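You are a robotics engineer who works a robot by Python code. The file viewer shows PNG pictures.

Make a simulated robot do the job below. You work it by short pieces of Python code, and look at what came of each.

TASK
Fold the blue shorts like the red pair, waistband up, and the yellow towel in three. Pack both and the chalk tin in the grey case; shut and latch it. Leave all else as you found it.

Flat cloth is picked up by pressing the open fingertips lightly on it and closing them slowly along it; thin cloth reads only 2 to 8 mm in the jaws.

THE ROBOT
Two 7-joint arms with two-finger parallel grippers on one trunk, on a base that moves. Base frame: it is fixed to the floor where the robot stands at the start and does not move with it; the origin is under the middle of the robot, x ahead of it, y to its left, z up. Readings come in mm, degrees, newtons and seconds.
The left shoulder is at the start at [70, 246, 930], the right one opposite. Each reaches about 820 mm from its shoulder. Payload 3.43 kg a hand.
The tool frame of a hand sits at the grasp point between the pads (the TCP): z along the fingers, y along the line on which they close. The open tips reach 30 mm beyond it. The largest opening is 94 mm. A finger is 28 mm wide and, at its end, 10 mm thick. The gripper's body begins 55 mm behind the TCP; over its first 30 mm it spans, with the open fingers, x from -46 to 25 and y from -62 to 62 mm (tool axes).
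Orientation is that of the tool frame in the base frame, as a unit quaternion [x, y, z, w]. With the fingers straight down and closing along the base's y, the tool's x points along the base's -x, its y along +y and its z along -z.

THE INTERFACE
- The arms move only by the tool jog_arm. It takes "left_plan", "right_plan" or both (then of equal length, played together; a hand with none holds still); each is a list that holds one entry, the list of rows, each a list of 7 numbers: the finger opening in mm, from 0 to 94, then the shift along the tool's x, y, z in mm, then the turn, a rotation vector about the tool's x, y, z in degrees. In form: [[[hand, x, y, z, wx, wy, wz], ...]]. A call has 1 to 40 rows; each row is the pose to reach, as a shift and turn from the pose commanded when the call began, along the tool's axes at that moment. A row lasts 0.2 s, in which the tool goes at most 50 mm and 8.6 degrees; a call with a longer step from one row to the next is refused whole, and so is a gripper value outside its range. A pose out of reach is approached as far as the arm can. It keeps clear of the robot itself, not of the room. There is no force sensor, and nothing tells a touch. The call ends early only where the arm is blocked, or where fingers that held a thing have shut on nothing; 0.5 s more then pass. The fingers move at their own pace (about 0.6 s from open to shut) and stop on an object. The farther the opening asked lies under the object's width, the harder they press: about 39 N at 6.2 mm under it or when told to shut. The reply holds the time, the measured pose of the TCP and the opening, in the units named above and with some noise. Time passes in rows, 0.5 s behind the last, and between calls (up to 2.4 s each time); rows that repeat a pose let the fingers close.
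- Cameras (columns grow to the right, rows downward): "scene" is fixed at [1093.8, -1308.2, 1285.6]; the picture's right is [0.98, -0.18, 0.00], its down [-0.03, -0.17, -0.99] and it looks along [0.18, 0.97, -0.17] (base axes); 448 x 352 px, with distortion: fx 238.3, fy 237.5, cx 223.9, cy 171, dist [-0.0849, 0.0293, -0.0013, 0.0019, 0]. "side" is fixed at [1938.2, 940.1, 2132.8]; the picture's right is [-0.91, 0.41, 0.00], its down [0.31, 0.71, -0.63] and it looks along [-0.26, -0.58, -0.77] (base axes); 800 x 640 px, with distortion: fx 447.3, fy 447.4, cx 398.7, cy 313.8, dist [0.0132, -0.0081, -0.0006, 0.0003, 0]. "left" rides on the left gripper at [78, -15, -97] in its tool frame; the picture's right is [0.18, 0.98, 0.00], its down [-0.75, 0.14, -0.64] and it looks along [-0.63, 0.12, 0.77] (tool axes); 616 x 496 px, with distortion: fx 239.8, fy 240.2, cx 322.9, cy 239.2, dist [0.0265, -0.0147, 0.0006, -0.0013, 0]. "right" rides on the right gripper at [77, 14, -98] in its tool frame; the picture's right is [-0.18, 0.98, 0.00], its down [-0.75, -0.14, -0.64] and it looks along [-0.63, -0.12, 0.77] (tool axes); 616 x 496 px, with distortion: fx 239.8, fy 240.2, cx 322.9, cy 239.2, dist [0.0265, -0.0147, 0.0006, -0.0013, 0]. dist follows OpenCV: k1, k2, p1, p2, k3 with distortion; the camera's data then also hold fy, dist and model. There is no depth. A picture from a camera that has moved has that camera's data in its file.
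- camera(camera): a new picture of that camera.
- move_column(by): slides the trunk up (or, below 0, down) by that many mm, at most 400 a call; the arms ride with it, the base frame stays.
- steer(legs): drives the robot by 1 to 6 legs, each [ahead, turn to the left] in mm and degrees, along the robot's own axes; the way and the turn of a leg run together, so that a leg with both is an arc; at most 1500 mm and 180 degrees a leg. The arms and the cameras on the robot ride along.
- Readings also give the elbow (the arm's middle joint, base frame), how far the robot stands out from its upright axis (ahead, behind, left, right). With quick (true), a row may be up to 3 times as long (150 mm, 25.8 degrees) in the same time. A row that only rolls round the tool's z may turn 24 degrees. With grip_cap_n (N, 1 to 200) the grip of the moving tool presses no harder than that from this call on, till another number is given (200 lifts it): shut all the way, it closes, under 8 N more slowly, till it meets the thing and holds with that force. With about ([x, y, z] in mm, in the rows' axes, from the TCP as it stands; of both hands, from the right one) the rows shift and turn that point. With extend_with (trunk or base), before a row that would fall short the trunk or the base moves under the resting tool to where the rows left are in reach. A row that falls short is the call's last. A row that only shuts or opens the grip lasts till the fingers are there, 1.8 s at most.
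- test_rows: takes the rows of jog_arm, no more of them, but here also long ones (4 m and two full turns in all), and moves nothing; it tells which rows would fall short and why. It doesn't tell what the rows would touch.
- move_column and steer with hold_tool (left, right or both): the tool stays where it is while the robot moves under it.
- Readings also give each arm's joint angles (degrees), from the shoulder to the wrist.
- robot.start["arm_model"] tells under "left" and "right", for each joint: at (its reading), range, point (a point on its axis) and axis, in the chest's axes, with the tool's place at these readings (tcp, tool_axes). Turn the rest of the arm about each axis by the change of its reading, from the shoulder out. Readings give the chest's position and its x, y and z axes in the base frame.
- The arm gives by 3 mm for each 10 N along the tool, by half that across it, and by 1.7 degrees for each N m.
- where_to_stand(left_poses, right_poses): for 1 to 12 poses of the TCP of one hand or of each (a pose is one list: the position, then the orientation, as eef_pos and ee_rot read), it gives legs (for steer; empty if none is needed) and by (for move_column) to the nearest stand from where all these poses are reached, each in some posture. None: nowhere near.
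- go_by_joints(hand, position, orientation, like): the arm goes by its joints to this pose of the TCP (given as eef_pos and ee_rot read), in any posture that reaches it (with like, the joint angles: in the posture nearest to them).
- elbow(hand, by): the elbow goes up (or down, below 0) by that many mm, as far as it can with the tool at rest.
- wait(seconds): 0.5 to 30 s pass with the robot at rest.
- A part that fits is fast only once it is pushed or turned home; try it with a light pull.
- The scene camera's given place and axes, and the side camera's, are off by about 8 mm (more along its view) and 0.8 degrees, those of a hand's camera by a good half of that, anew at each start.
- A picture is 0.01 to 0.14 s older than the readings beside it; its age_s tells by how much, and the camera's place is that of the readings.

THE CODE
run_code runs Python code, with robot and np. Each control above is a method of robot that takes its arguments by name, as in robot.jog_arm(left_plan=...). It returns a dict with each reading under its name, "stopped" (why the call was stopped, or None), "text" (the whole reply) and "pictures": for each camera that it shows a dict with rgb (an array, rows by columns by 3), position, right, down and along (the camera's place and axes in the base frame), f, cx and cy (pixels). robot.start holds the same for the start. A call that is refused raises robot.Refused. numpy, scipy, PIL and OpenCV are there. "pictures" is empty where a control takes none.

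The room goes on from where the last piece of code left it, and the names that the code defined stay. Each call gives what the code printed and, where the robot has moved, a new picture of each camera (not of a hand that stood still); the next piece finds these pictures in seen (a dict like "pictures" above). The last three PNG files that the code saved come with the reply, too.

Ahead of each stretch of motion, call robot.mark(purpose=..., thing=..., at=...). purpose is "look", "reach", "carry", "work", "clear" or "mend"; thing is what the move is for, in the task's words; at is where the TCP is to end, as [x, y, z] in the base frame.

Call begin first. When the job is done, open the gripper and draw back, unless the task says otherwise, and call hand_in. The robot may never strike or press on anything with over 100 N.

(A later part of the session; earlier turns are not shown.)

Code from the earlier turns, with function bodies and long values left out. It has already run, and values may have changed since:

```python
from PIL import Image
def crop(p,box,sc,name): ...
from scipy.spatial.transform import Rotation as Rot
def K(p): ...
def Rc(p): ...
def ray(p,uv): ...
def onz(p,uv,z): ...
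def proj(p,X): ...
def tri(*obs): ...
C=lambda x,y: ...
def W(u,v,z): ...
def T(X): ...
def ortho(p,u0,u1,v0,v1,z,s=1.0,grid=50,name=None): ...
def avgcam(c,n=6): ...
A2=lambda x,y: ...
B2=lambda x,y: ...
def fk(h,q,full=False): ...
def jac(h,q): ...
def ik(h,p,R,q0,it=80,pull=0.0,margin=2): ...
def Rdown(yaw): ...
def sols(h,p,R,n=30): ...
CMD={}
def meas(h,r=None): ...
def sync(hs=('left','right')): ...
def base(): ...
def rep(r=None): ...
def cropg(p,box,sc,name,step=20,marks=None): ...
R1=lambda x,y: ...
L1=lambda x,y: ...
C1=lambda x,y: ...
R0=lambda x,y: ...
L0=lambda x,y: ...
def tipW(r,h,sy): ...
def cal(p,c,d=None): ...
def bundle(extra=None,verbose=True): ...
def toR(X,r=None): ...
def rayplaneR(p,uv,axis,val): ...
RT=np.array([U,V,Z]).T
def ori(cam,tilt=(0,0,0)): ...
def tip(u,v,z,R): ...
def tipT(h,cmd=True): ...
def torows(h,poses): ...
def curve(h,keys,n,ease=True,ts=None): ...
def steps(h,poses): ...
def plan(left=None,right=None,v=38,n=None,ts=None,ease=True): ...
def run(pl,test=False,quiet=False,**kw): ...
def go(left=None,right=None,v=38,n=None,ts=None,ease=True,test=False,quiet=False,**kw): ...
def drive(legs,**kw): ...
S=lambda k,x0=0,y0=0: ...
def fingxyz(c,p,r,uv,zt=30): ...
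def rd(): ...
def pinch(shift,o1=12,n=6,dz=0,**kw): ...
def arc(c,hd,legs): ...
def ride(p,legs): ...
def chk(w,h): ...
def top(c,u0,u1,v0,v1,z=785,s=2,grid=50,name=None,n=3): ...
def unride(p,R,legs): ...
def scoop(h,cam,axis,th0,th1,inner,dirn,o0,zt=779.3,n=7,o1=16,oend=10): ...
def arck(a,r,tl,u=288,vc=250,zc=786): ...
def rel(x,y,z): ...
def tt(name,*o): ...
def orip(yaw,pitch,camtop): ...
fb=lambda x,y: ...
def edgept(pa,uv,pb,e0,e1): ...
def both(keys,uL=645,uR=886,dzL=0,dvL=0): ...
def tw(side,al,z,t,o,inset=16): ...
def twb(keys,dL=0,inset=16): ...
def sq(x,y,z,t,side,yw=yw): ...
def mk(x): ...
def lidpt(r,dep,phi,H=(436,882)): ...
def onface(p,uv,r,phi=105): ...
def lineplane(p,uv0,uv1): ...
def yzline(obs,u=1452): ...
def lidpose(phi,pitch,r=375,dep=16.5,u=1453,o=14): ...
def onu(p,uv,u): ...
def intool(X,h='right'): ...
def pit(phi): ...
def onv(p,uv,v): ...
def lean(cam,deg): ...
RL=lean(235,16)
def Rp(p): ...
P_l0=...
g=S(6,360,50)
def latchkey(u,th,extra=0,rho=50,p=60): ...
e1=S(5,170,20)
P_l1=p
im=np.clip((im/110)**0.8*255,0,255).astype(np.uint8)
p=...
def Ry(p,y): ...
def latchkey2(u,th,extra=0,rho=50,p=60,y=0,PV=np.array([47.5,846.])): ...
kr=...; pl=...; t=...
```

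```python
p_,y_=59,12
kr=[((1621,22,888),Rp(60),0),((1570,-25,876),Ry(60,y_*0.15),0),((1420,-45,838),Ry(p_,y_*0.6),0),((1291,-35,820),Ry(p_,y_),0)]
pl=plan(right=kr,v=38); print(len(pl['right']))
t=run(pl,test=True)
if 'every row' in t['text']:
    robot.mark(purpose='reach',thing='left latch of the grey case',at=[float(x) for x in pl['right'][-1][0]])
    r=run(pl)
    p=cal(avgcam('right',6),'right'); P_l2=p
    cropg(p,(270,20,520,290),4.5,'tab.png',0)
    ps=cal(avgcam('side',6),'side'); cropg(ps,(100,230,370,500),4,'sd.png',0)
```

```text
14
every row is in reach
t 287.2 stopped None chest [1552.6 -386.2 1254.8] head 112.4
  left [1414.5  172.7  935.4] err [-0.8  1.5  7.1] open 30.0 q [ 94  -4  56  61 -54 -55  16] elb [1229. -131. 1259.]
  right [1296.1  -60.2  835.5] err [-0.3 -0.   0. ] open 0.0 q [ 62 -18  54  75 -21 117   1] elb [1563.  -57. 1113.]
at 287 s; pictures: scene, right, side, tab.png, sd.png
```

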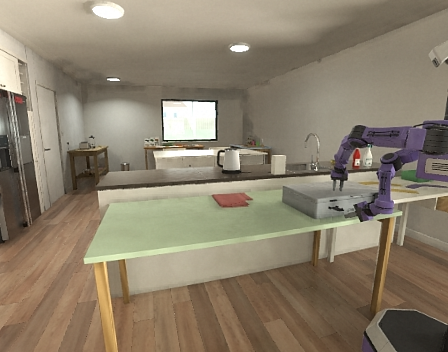

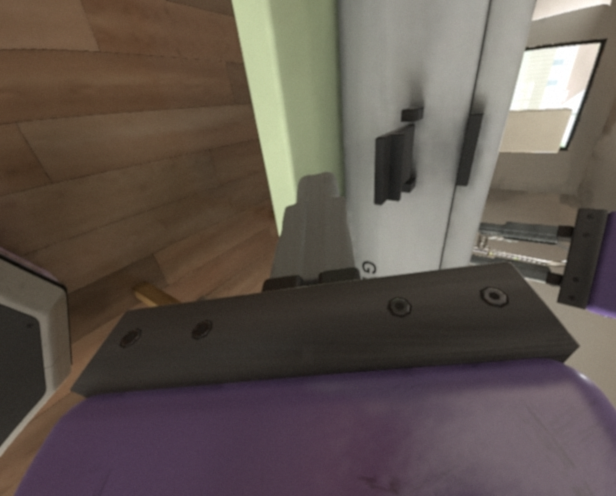

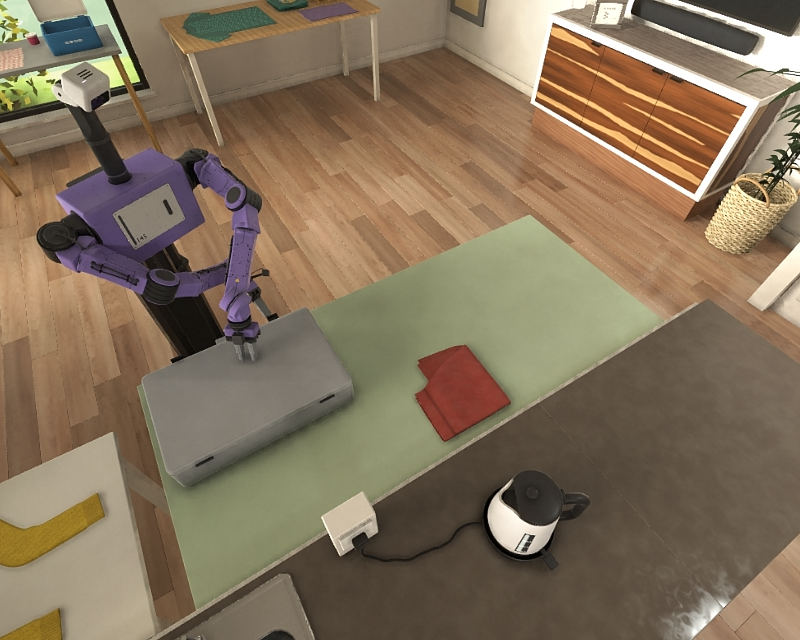

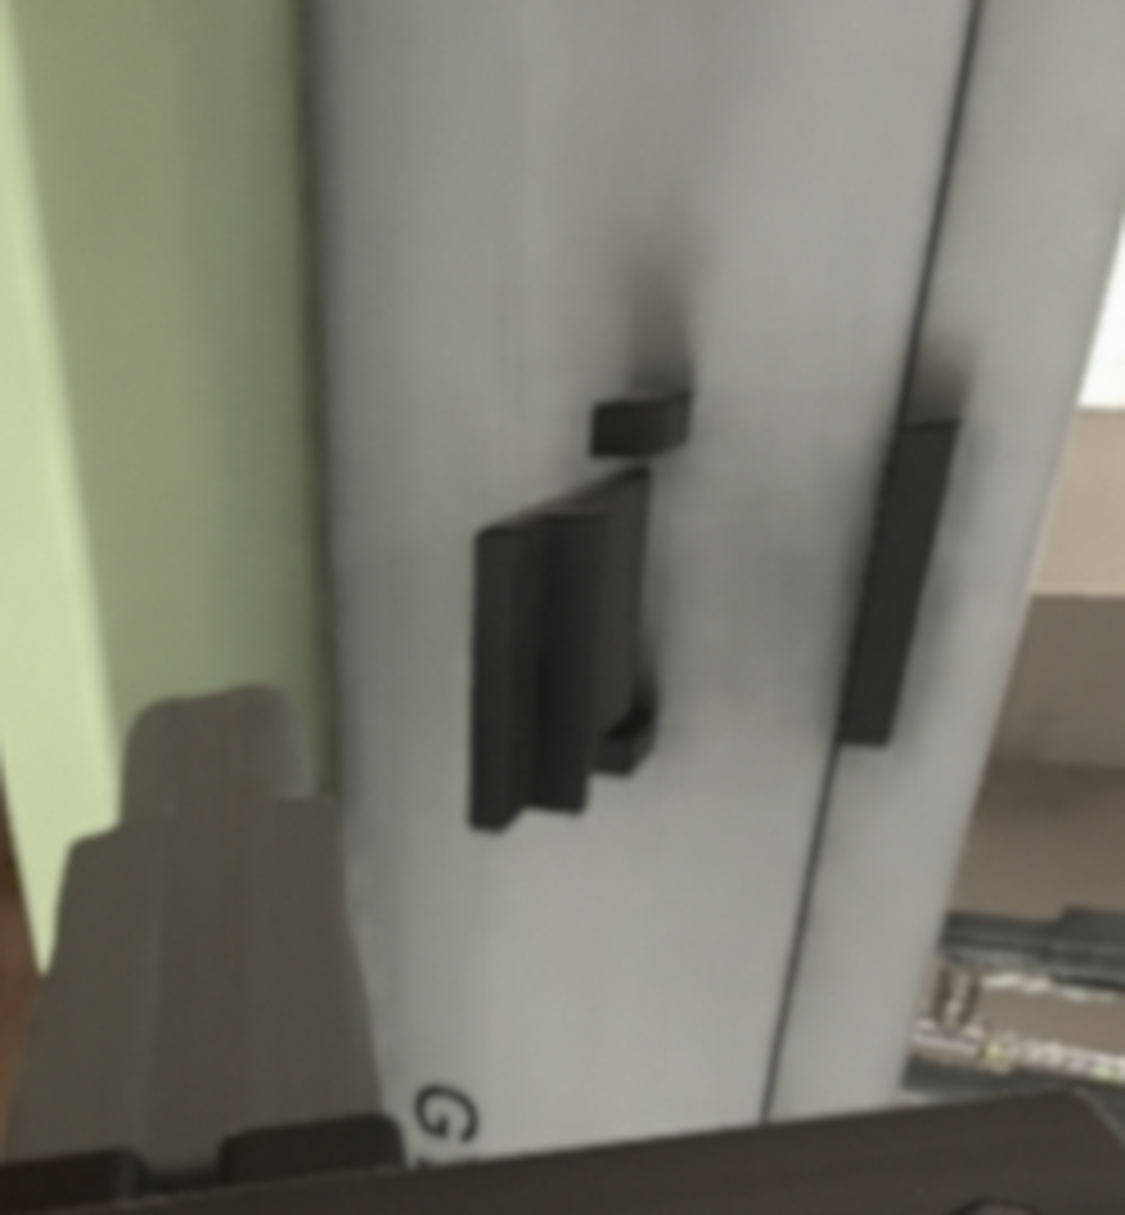

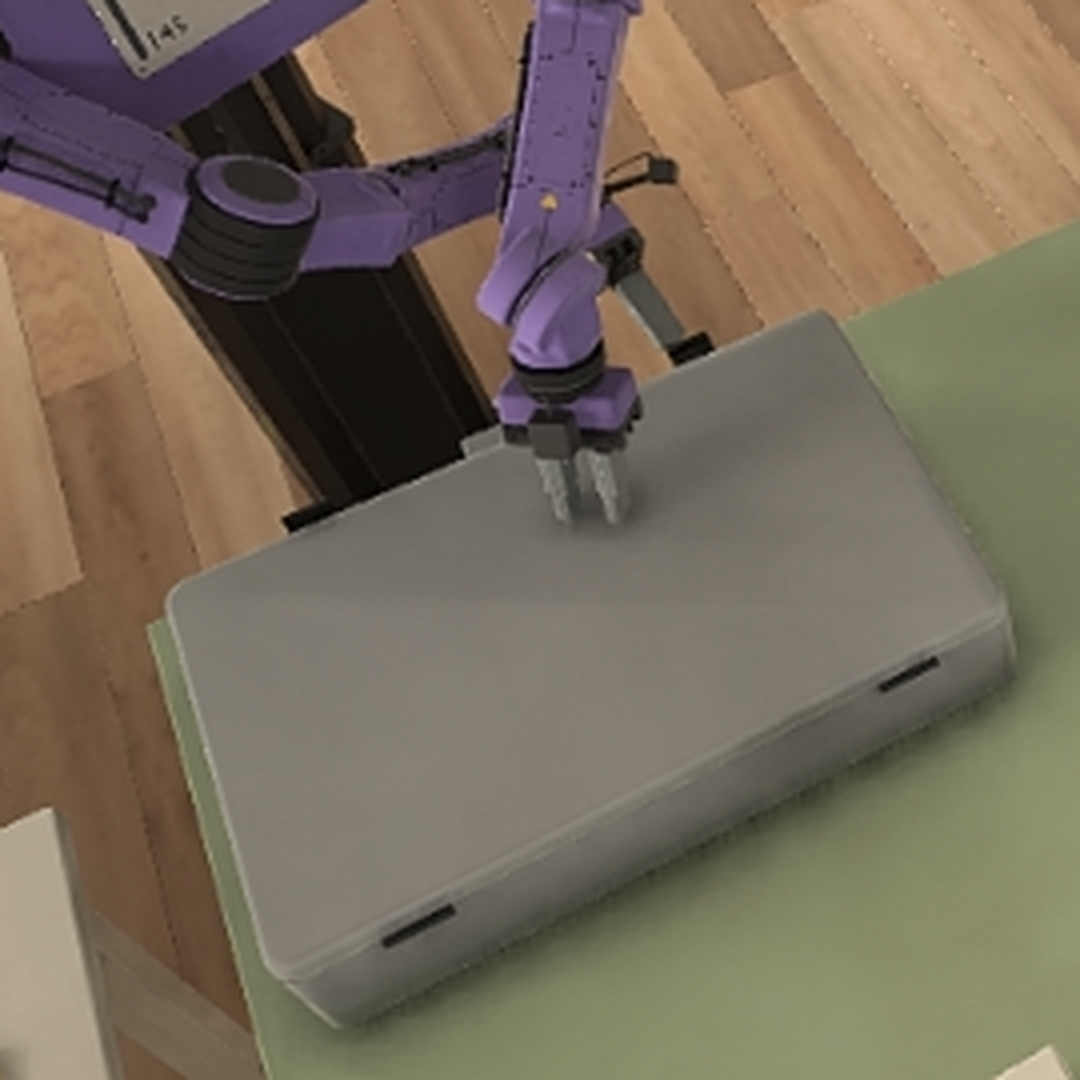

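```python
from scipy.optimize import least_squares
h_=S(4.5,270,20)
M=np.array([(-30,-15.5,839.8),(-30,-15,850.6),(-30,0,851),(30,-15,850.6),(-24,-7,889.6),(24,-7,889.6),(24,-7,882),(-20,-72,843.5),(20,-72,843.5)],float)
obsR=np.array([g(238,242),g(340,230),g(378,196),g(320,740),g(753,230),g(667,672),g(600,672),g(88,522),g(112,886)])
obsL=np.array([h_(592,403),h_(658,400),h_(692,390),h_(632,776),h_(953,422),h_(886,746),h_(836,744),h_(477,534),h_(470,828)])
for nm,p,obs,x0 in [('R',P_l0,obsR,(1621,62,0)),('L',P_l2,obsL,(1285,60,0))]:
    f=lambda x:(proj(p,[W(*(m+x)) for m in M])-obs).ravel()
    s=least_squares(f,x0); print(nm,s.x.round(1),np.abs(s.fun).max().round(1),s.fun.round(1).tolist()); globals()['fit'+nm]=s.x
```

```text
R [1620.9   62.9   -0. ] 1.5 [0.4, -0.6, 0.2, -0.6, 0.1, -0.5, -1.0, -0.4, 0.4, 0.4, -0.9, 1.5, -1.4, 1.1, 1.3, -1.0, 0.2, 0.5]
L [1280.5   62.7   -0.5] 1.7 [0.2, -0.1, 1.5, -0.5, -0.4, 0.2, -1.7, -0.2, 0.6, 0.6, -0.9, 1.0, -1.2, 0.5, 0.9, -1.5, 0.2, 0.4]
at 287 s; pictures: none, as the robot has not moved
```

```python
PV2=np.array([53.0,845.5])
kr=[((1285,-14,821),Ry(p_,y_),0),((1281.5,-4,826),Ry(p_,y_),0)]+[latchkey2(1281,th,p=p_,y=y_,PV=PV2) for th in (5,20,35,50,65,78,90)]+[latchkey2(1281,90,3.5,p=p_,y=y_,PV=PV2)]
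for k in kr: print(np.round(k[0],1))
pl=plan(right=kr,v=12); print(len(pl['right']))
t=run(pl,test=True)
if 'every row' in t['text']:
    robot.mark(purpose='work',thing='left latch of the grey case (snap it shut)',at=[float(x) for x in pl['right'][-1][0]])
    r=run(pl)
    p=cal(avgcam('right',10),'right'); P_l3=p
    im=cropg(p,(235,125,375,245),9,'x.png',0).astype(float); im=np.clip((im/130)**0.8*255,0,255).astype(np.uint8); Image.fromarray(im).save('tab.png')
    print(tipT('right',False),tipT('left',False))
```

```text
[1285  -14  821]
[1281.5   -4.   826. ]
[1281.9   -2.5  840.6]
[1281.9   -0.2  853.4]
[1281.9    5.4  865.3]
[1281.9   13.8  875.2]
[1281.9   24.5  882.7]
[1281.9   35.1  886.7]
[1281.9   45.5  888.2]
[1281.9   49.   888.2]
14
every row is in reach
t 290.2 stopped None chest [1552.6 -387.7 1253.7] head 112.5
  left [1414.3  172.5  935.5] err [-0.9  1.3  7.2] open 30.0 q [ 94  -4  56  61 -54 -55  16] elb [1229. -131. 1258.]
  right [1286.8   16.   903.2] err [-0.4 -7.8 -0.5] open 0.0 q [ 72  -8  62  83 -16 112  -4] elb [1589.   -7. 1155.]
[1281.5   41.1  887.6] [1419.2  179.6  906.7]
at 290 s; pictures: scene, right, side, x.png, tab.png
```

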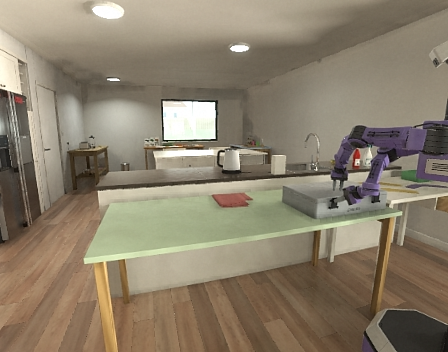

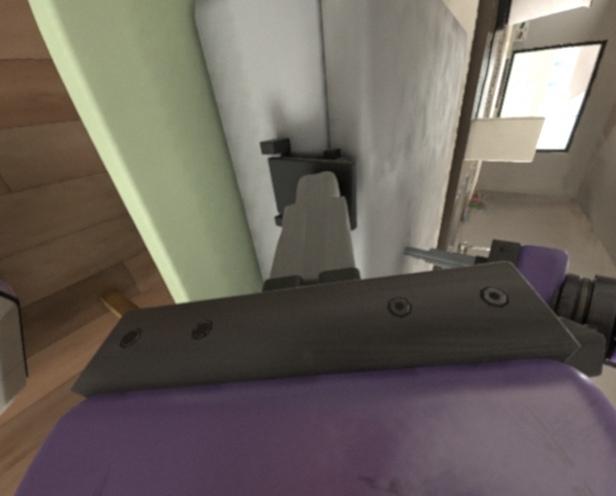

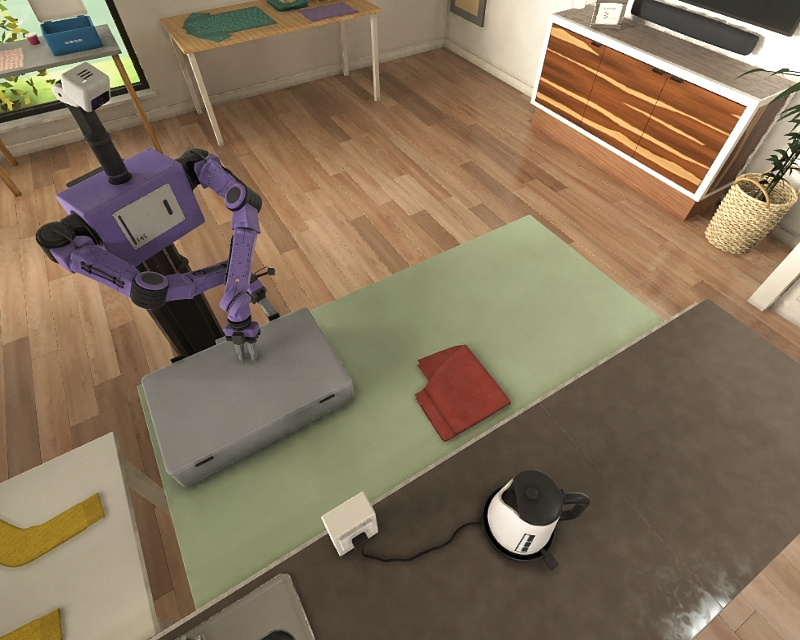

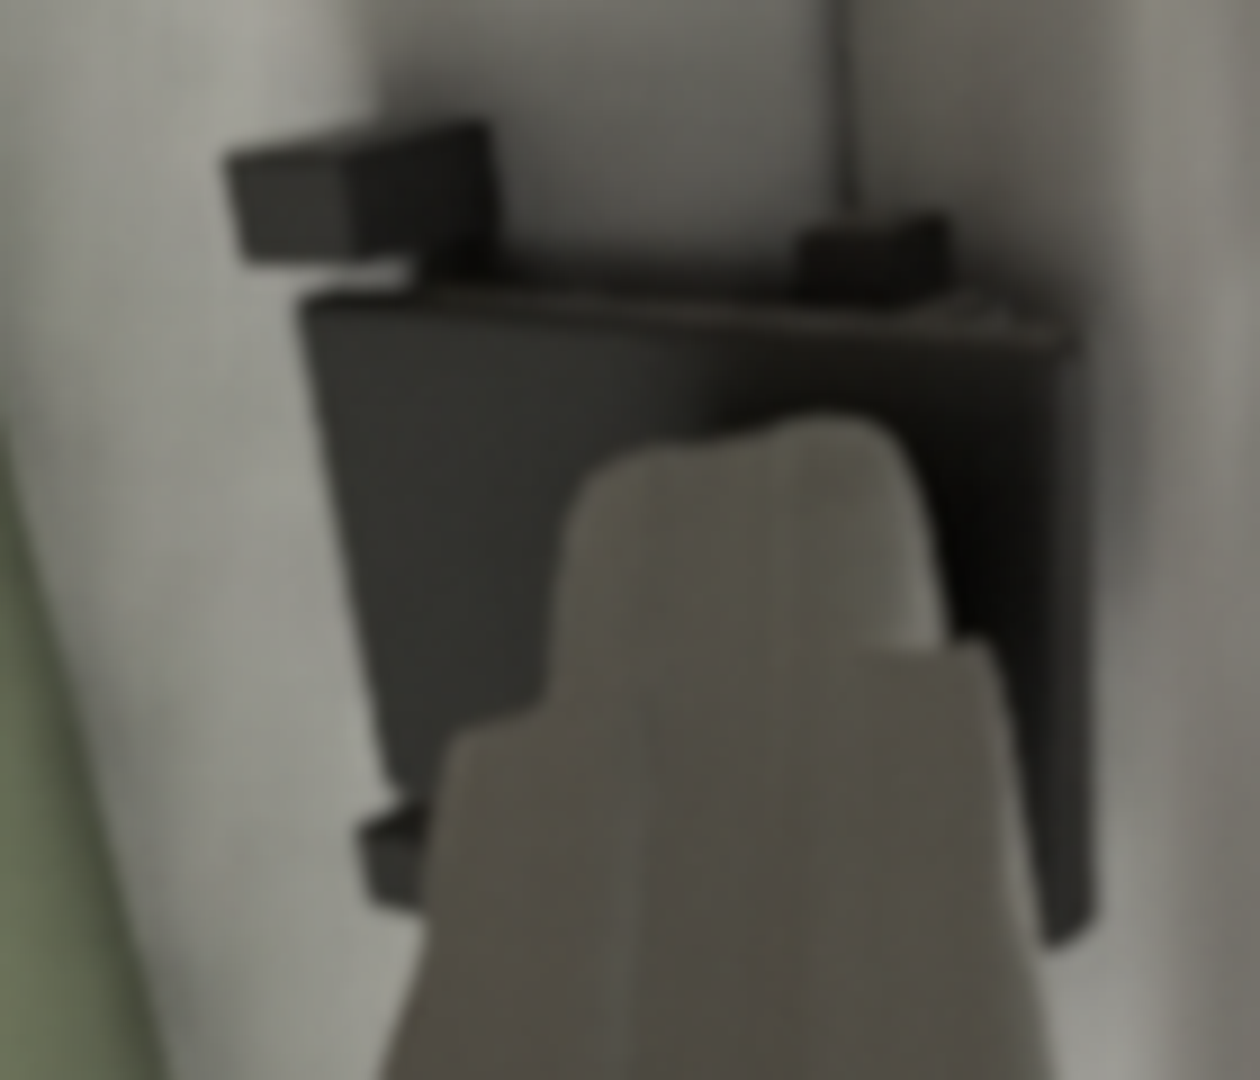

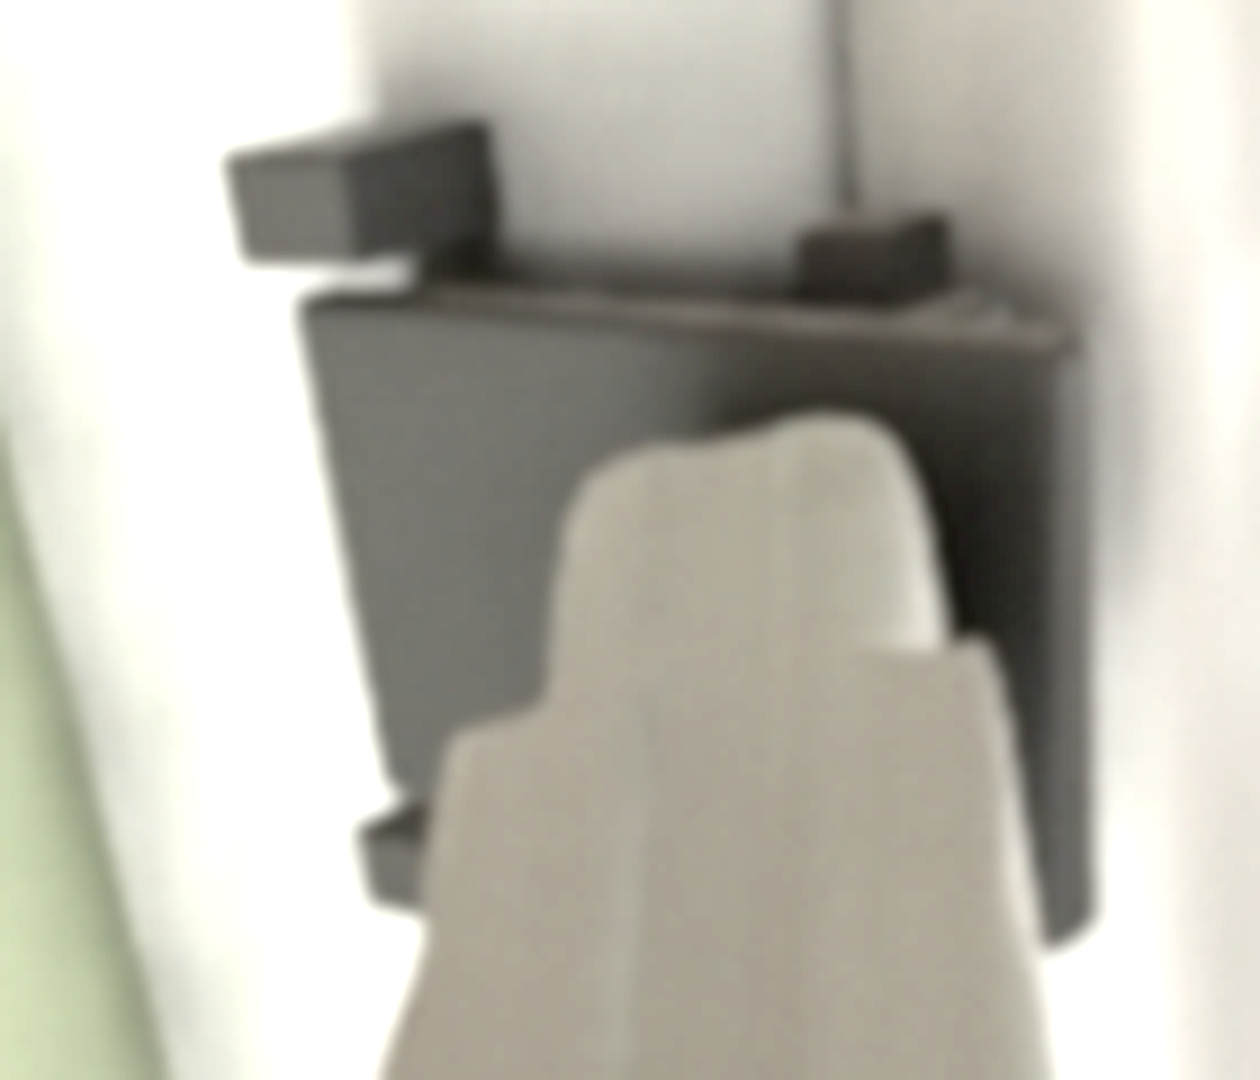

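```python
k9=S(9,235,125)
def fitlever(p,fixed_obs,lever_obs,x0):
    Mf=np.array([(-30,-15.5,839.8),(-30,-15,850.6),(-30,0,851),(30,-15.5,839.8),(-24,0,889.6)],float)
    def lev(th,pv=-11.5,pz=845.5,L=60.5,r0=-1.0):
        a=np.radians(th); d=np.array([-np.cos(a),np.sin(a)]); n=np.array([-np.sin(a),-np.cos(a)])
        P=np.array([pv,pz]); return np.array([np.r_[-20,P+r0*d+2*n],np.r_[-20,P+L*d+2*n],np.r_[20,P+L*d+2*n],np.r_[20,P+L*d-2*n]])
    f=lambda x:(proj(p,[W(*(m+x[:3])) for m in np.vstack([Mf,lev(x[3])])])-np.vstack([fixed_obs,lever_obs])).ravel()
    s=least_squares(f,x0); return s.x.round(1),s.fun.round(1).tolist()
print('R',*fitlever(P_l1,[k9(110,198),k9(232,192),k9(372,104),k9(372,884),k9(858,192)],[k9(212,332),k9(1005,362),k9(1042,908),k9(1100,875)],(1621,62,0,90)))
print('L',*fitlever(P_l3,[k9(222,160),k9(344,158),k9(488,118),k9(372,905),k9(946,214)],[k9(298,310),k9(1052,358),k9(1048,950),k9(1097,918)],(1280,62,0,90)))
```

```text
R [1621.5   62.8   -1.1   90.4] [-0.3, -0.8, -0.8, -0.1, -0.5, 0.4, 0.6, -0.2, -1.0, 1.1, 1.7, -1.2, -1.1, 0.4, 2.9, 0.2, -0.9, 0.1]
L [1281.6   61.8   -1.    88.1] [0.1, -0.5, -0.6, -0.1, -0.7, 0.6, -0.3, -0.2, -1.0, 1.1, 2.1, -1.4, -0.0, -0.5, 1.4, 0.1, -1.0, 1.0]
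at 290 s; pictures: none, as the robot has not moved
```

```python
tp=tipT('right')
pl=plan(right=[(tp+np.array([0,5.5,0]),CMD['right'][1],0)],n=2,ease=False)
robot.mark(purpose='work',thing='left latch of the grey case (press it home)',at=[float(x) for x in pl['right'][-1][0]])
r=run(pl)
p=cal(avgcam('right',10),'right'); P_l4=p
ims=[]
for q in (P_l3,P_l4):
    im=cropg(q,(245,125,375,245),6,'x.png',0).astype(float); ims.append(np.clip((im/130)**0.8*255,0,255).astype(np.uint8))
Image.fromarray(np.hstack(ims)).save('tab.png')
d=np.asarray(P_l4['rgb'],float).mean(2)-np.asarray(P_l3['rgb'],float).mean(2)
Image.fromarray(np.clip(128+3*d,0,255).astype(np.uint8)[125:245,245:375]).resize((780,720),Image.LANCZOS).save('x.png')
print(tipT('right',False),tipT('left',False))
```

```text
t 291.1 stopped None chest [1552.7 -389.2 1253.8] head 112.5
  left [1414.2  171.3  935.5] err [-1.1  0.   7.2] open 30.0 q [ 94  -4  56  61 -54 -54  16] elb [1229. -132. 1258.]
  right [1286.3   16.8  905.1] err [ -0.9 -12.5   1.4] open 0.0 q [ 72  -8  63  83 -16 112  -5] elb [1589.   -6. 1156.]
[1280.9   41.8  889.4] [1419.   178.4  906.8]
at 291 s; pictures: scene, side, tab.png, x.png
```

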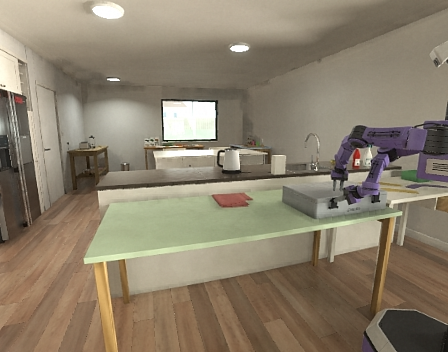

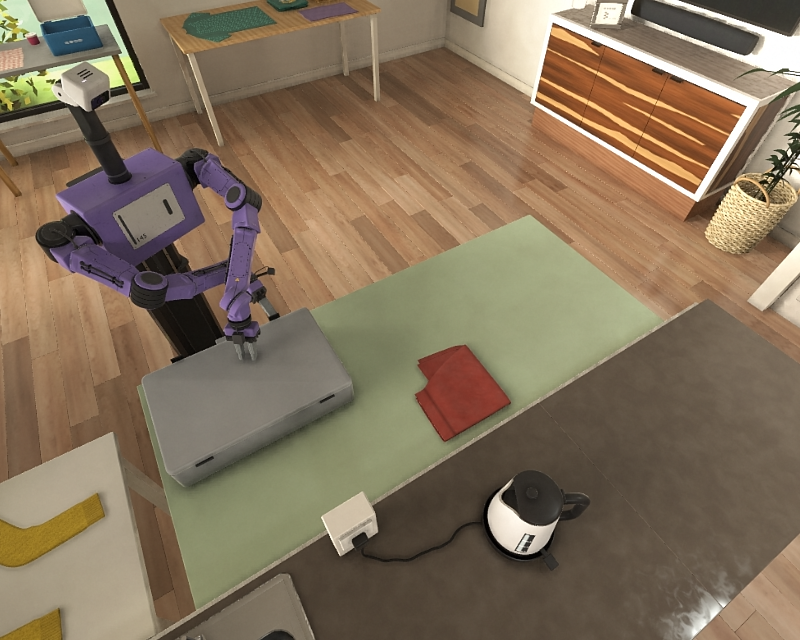

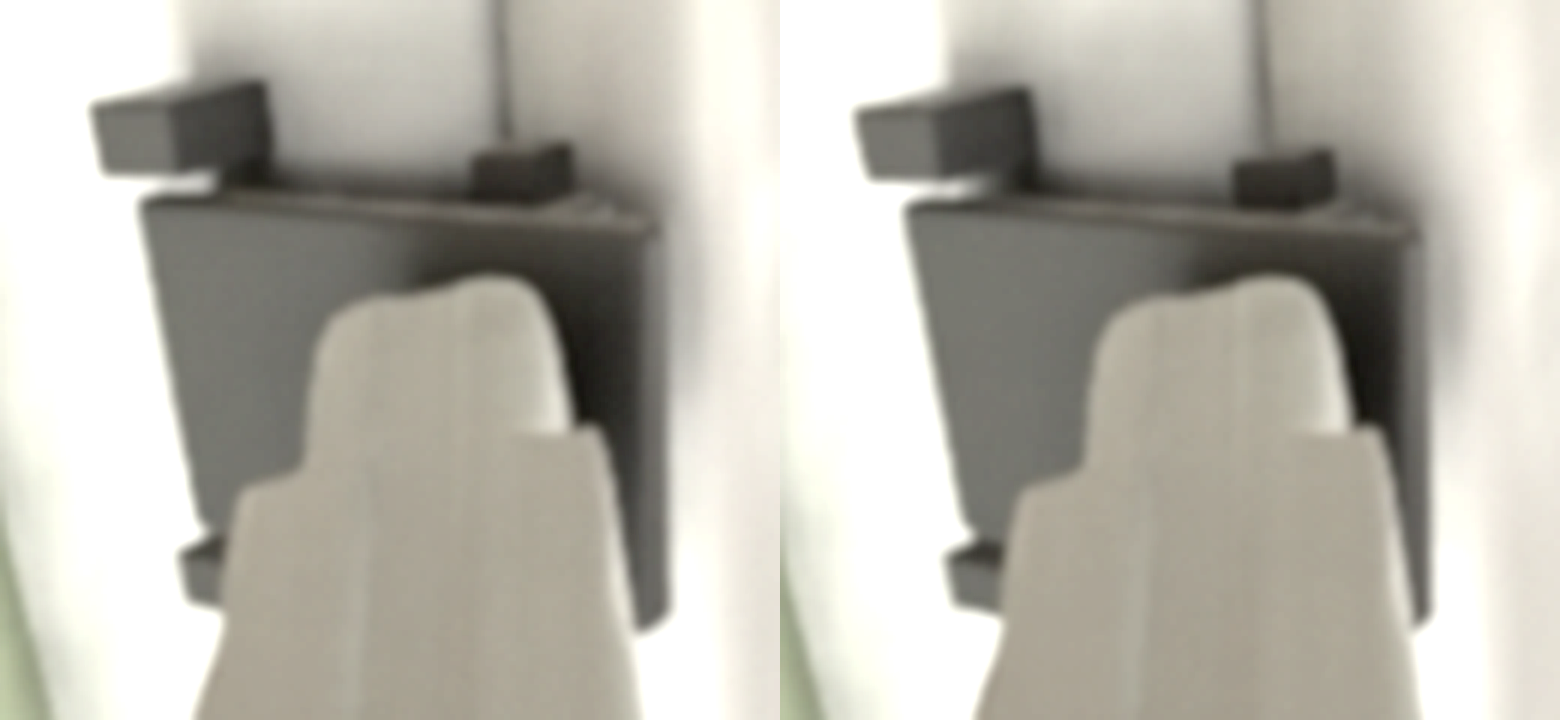

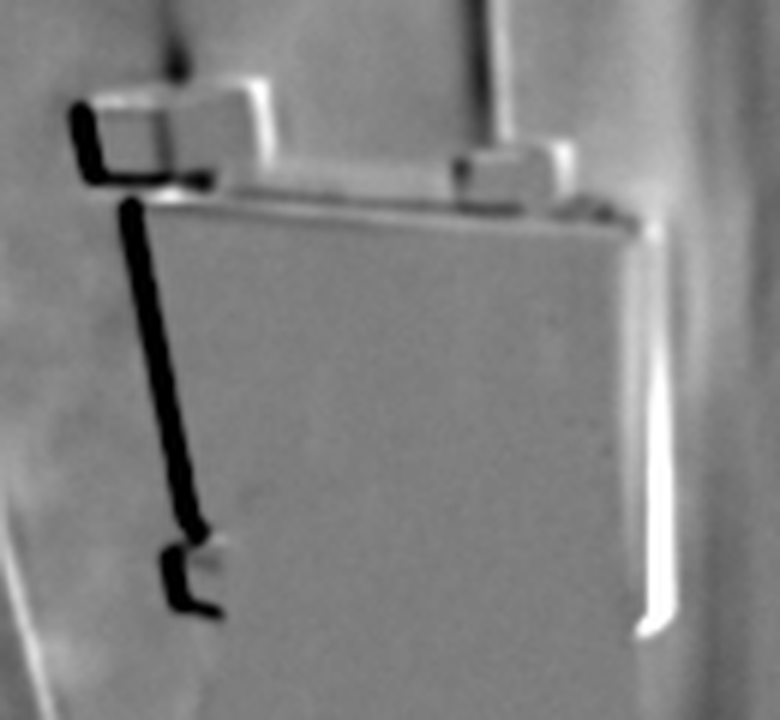

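```python
kr=[((1283,28,887),Ry(59,12),0),((1310,10,882),Ry(61,10),0),((1400,12,873),Ry(67,4),0),((1447,36,872),Ry(70,0),0),((1452,52,874),Ry(70,0),0)]
pr=plan(right=kr,v=26)['right']; n=len(pr)
kl=[((1419,176,935),RL,30),((1360,105,990),lean(230,13),55),((1170,-90,1030),lean(215,6),90)]
pL=plan(left=kl,n=n+2)['left']
# light pull
pull=[(tip(1452,52,z,Ry(70,0)),Ry(70,0),0) for z in (879,883,887)]
pl={'left':pL+[pL[-1]],'right':pr+pull}
print(n,steps('left',pl['left']),steps('right',pl['right']))
t=run(pl,test=True)
ok='every row' in t['text'] and steps('left',pl['left'])[0]<48
if ok:
    robot.mark(purpose='work',thing='grey case lid (light pull at its tab to check the latches)',at=[float(x) for x in pl['right'][-1][0]])
    r=run(pl)
    p=cal(avgcam('right',8),'right'); P_l5=p
    cropg(p,(130,0,480,300),3.5,'tab.png',0)
    pc=cal(avgcam('scene',8),'scene'); cropg(pc,(270,150,420,240),8,'sc.png',0)
    print(tipT('right',False),tipT('left',False))
```

```text
12 (np.float64(41.26289967578822), np.float64(2.1863970734384632)) (np.float64(24.495896026450275), np.float64(2.188451260233625))
every row is in reach
t 294.6 stopped None chest [1552.  -384.  1253.7] head 112.4
  left [1166.8  -90.8 1059.8] err [-0.6  1.  -0. ] open 89.3 q [133  64  43 125 -54 -82  -3] elb [1019. -399. 1334.]
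  right [1451.4   25.2  894.7] err [-0.6  1.4 -2.6] open 0.0 q [ 83  -3  42 105 -25 140   9] elb [1614.   23. 1196.]
[1451.5   53.3  884.3] [1169.3  -88.9 1030. ]
at 295 s; pictures: scene, right, left, side, tab.png, sc.png
```

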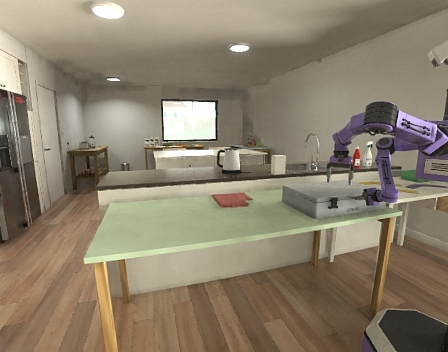

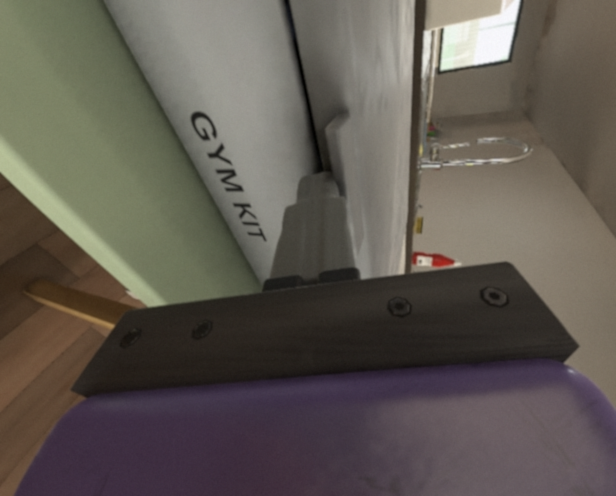

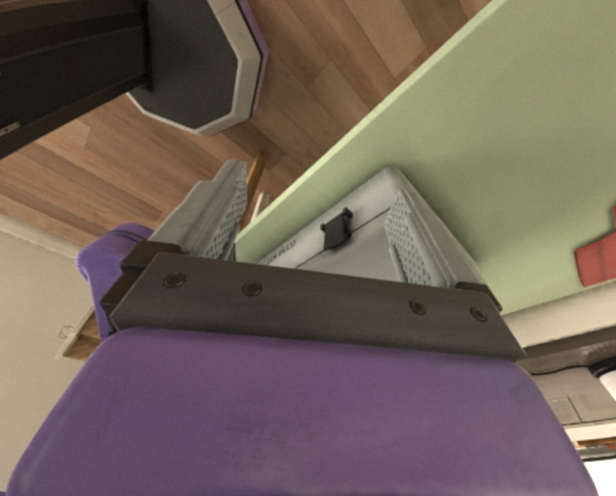

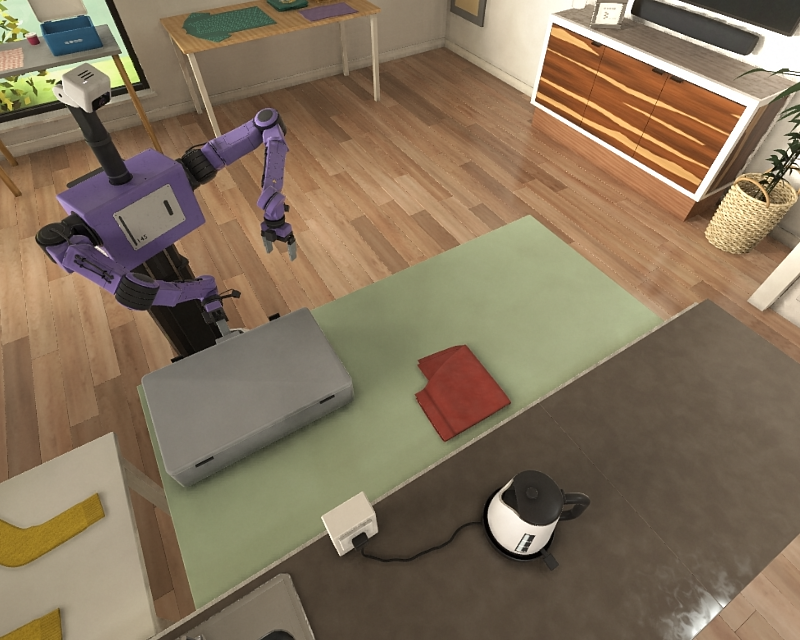

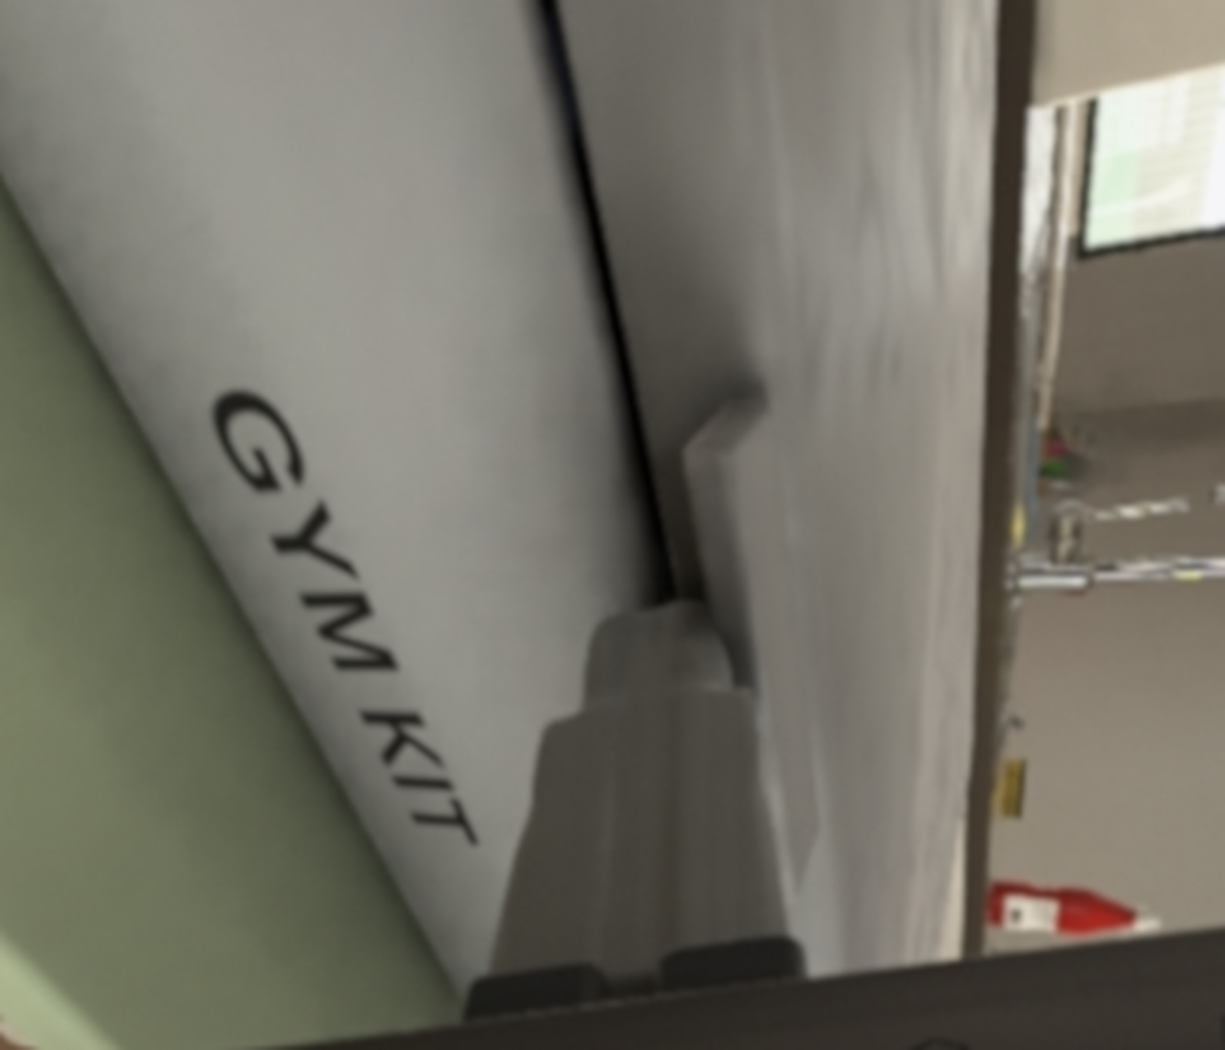

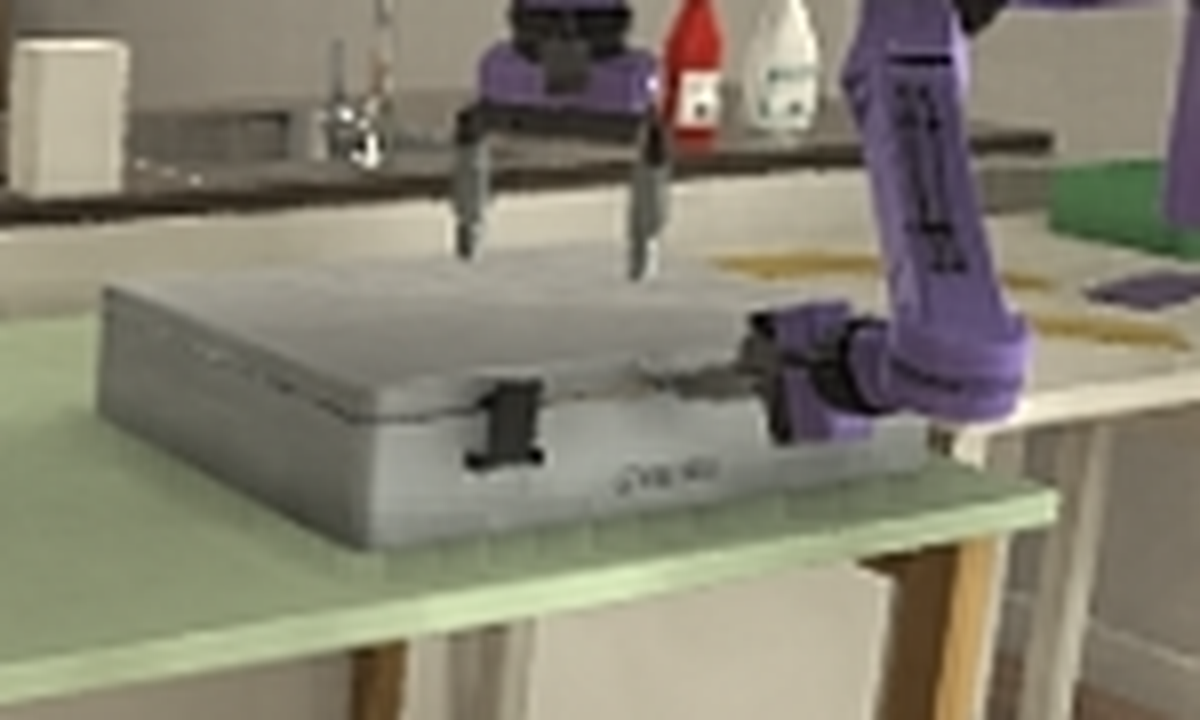

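```python
for end in [(1520,-75,880),(1500,-60,880)]:
    kr=[((1452,51,877),Ry(70,0),0),((1455,20,876),Ry(69,0),5),((1475,-25,878),Ry(66,0),50),(end,Ry(62,0),90)]
    pl=plan(right=kr,v=24,ts=[1.0,2.0,3.2,4.8]); print(len(pl['right']))
    t=run(pl,test=True)
    if 'every row' in t['text']: break
for p__,R_,o_ in pl['right']: print(T(p__+30*R_[:,2]).round(1),round(o_,1))
if 'every row' in t['text']:
    robot.mark(purpose='clear',thing='grey case',at=[float(x) for x in pl['right'][-1][0]])
    r=run(pl)
    p=cal(avgcam('right',8),'right'); P_l6=p
    cropg(p,(250,30,560,290),4,'tab.png',0)
    pc=cal(avgcam('scene',8),'scene'); cropg(pc,(270,150,420,240),8,'sc.png',0)
    pl_=cal(avgcam('left',8),'left'); cropg(pl_,(250,150,450,300),6,'lf.png',0)
```

```text
11
every row is in reach
[1452.    52.   885.4] 0.0
[1452.    51.8  881. ] 0.0
[1452.   51.  877.] 0.0
[1453.1   37.5  876.2] 2.8
[1455.8   15.9  876. ] 9.4
[1464.2   -5.7  877. ] 30.6
[1476.   -26.6  878.1] 51.2
[1489.5  -45.3  878.8] 65.3
[1505.1  -62.   879.5] 78.7
[1516.1  -71.8  879.9] 87.2
[1520.  -75.  880.] 90.0
t 298.0 stopped None chest [1552.3 -384.3 1255.3] head 112.4
  left [1167.1  -90.8 1059.6] err [-0.4  1.  -0.2] open 89.3 q [132  64  43 125 -54 -81  -3] elb [1019. -398. 1336.]
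  right [1519.2 -101.4  894.4] err [-0.8  0.1  0.3] open 89.7 q [ 81 -14  38 121 -24 159  15] elb [1568.  -11. 1191.]
at 298 s; pictures: scene, right, side, tab.png, sc.png, lf.png
```

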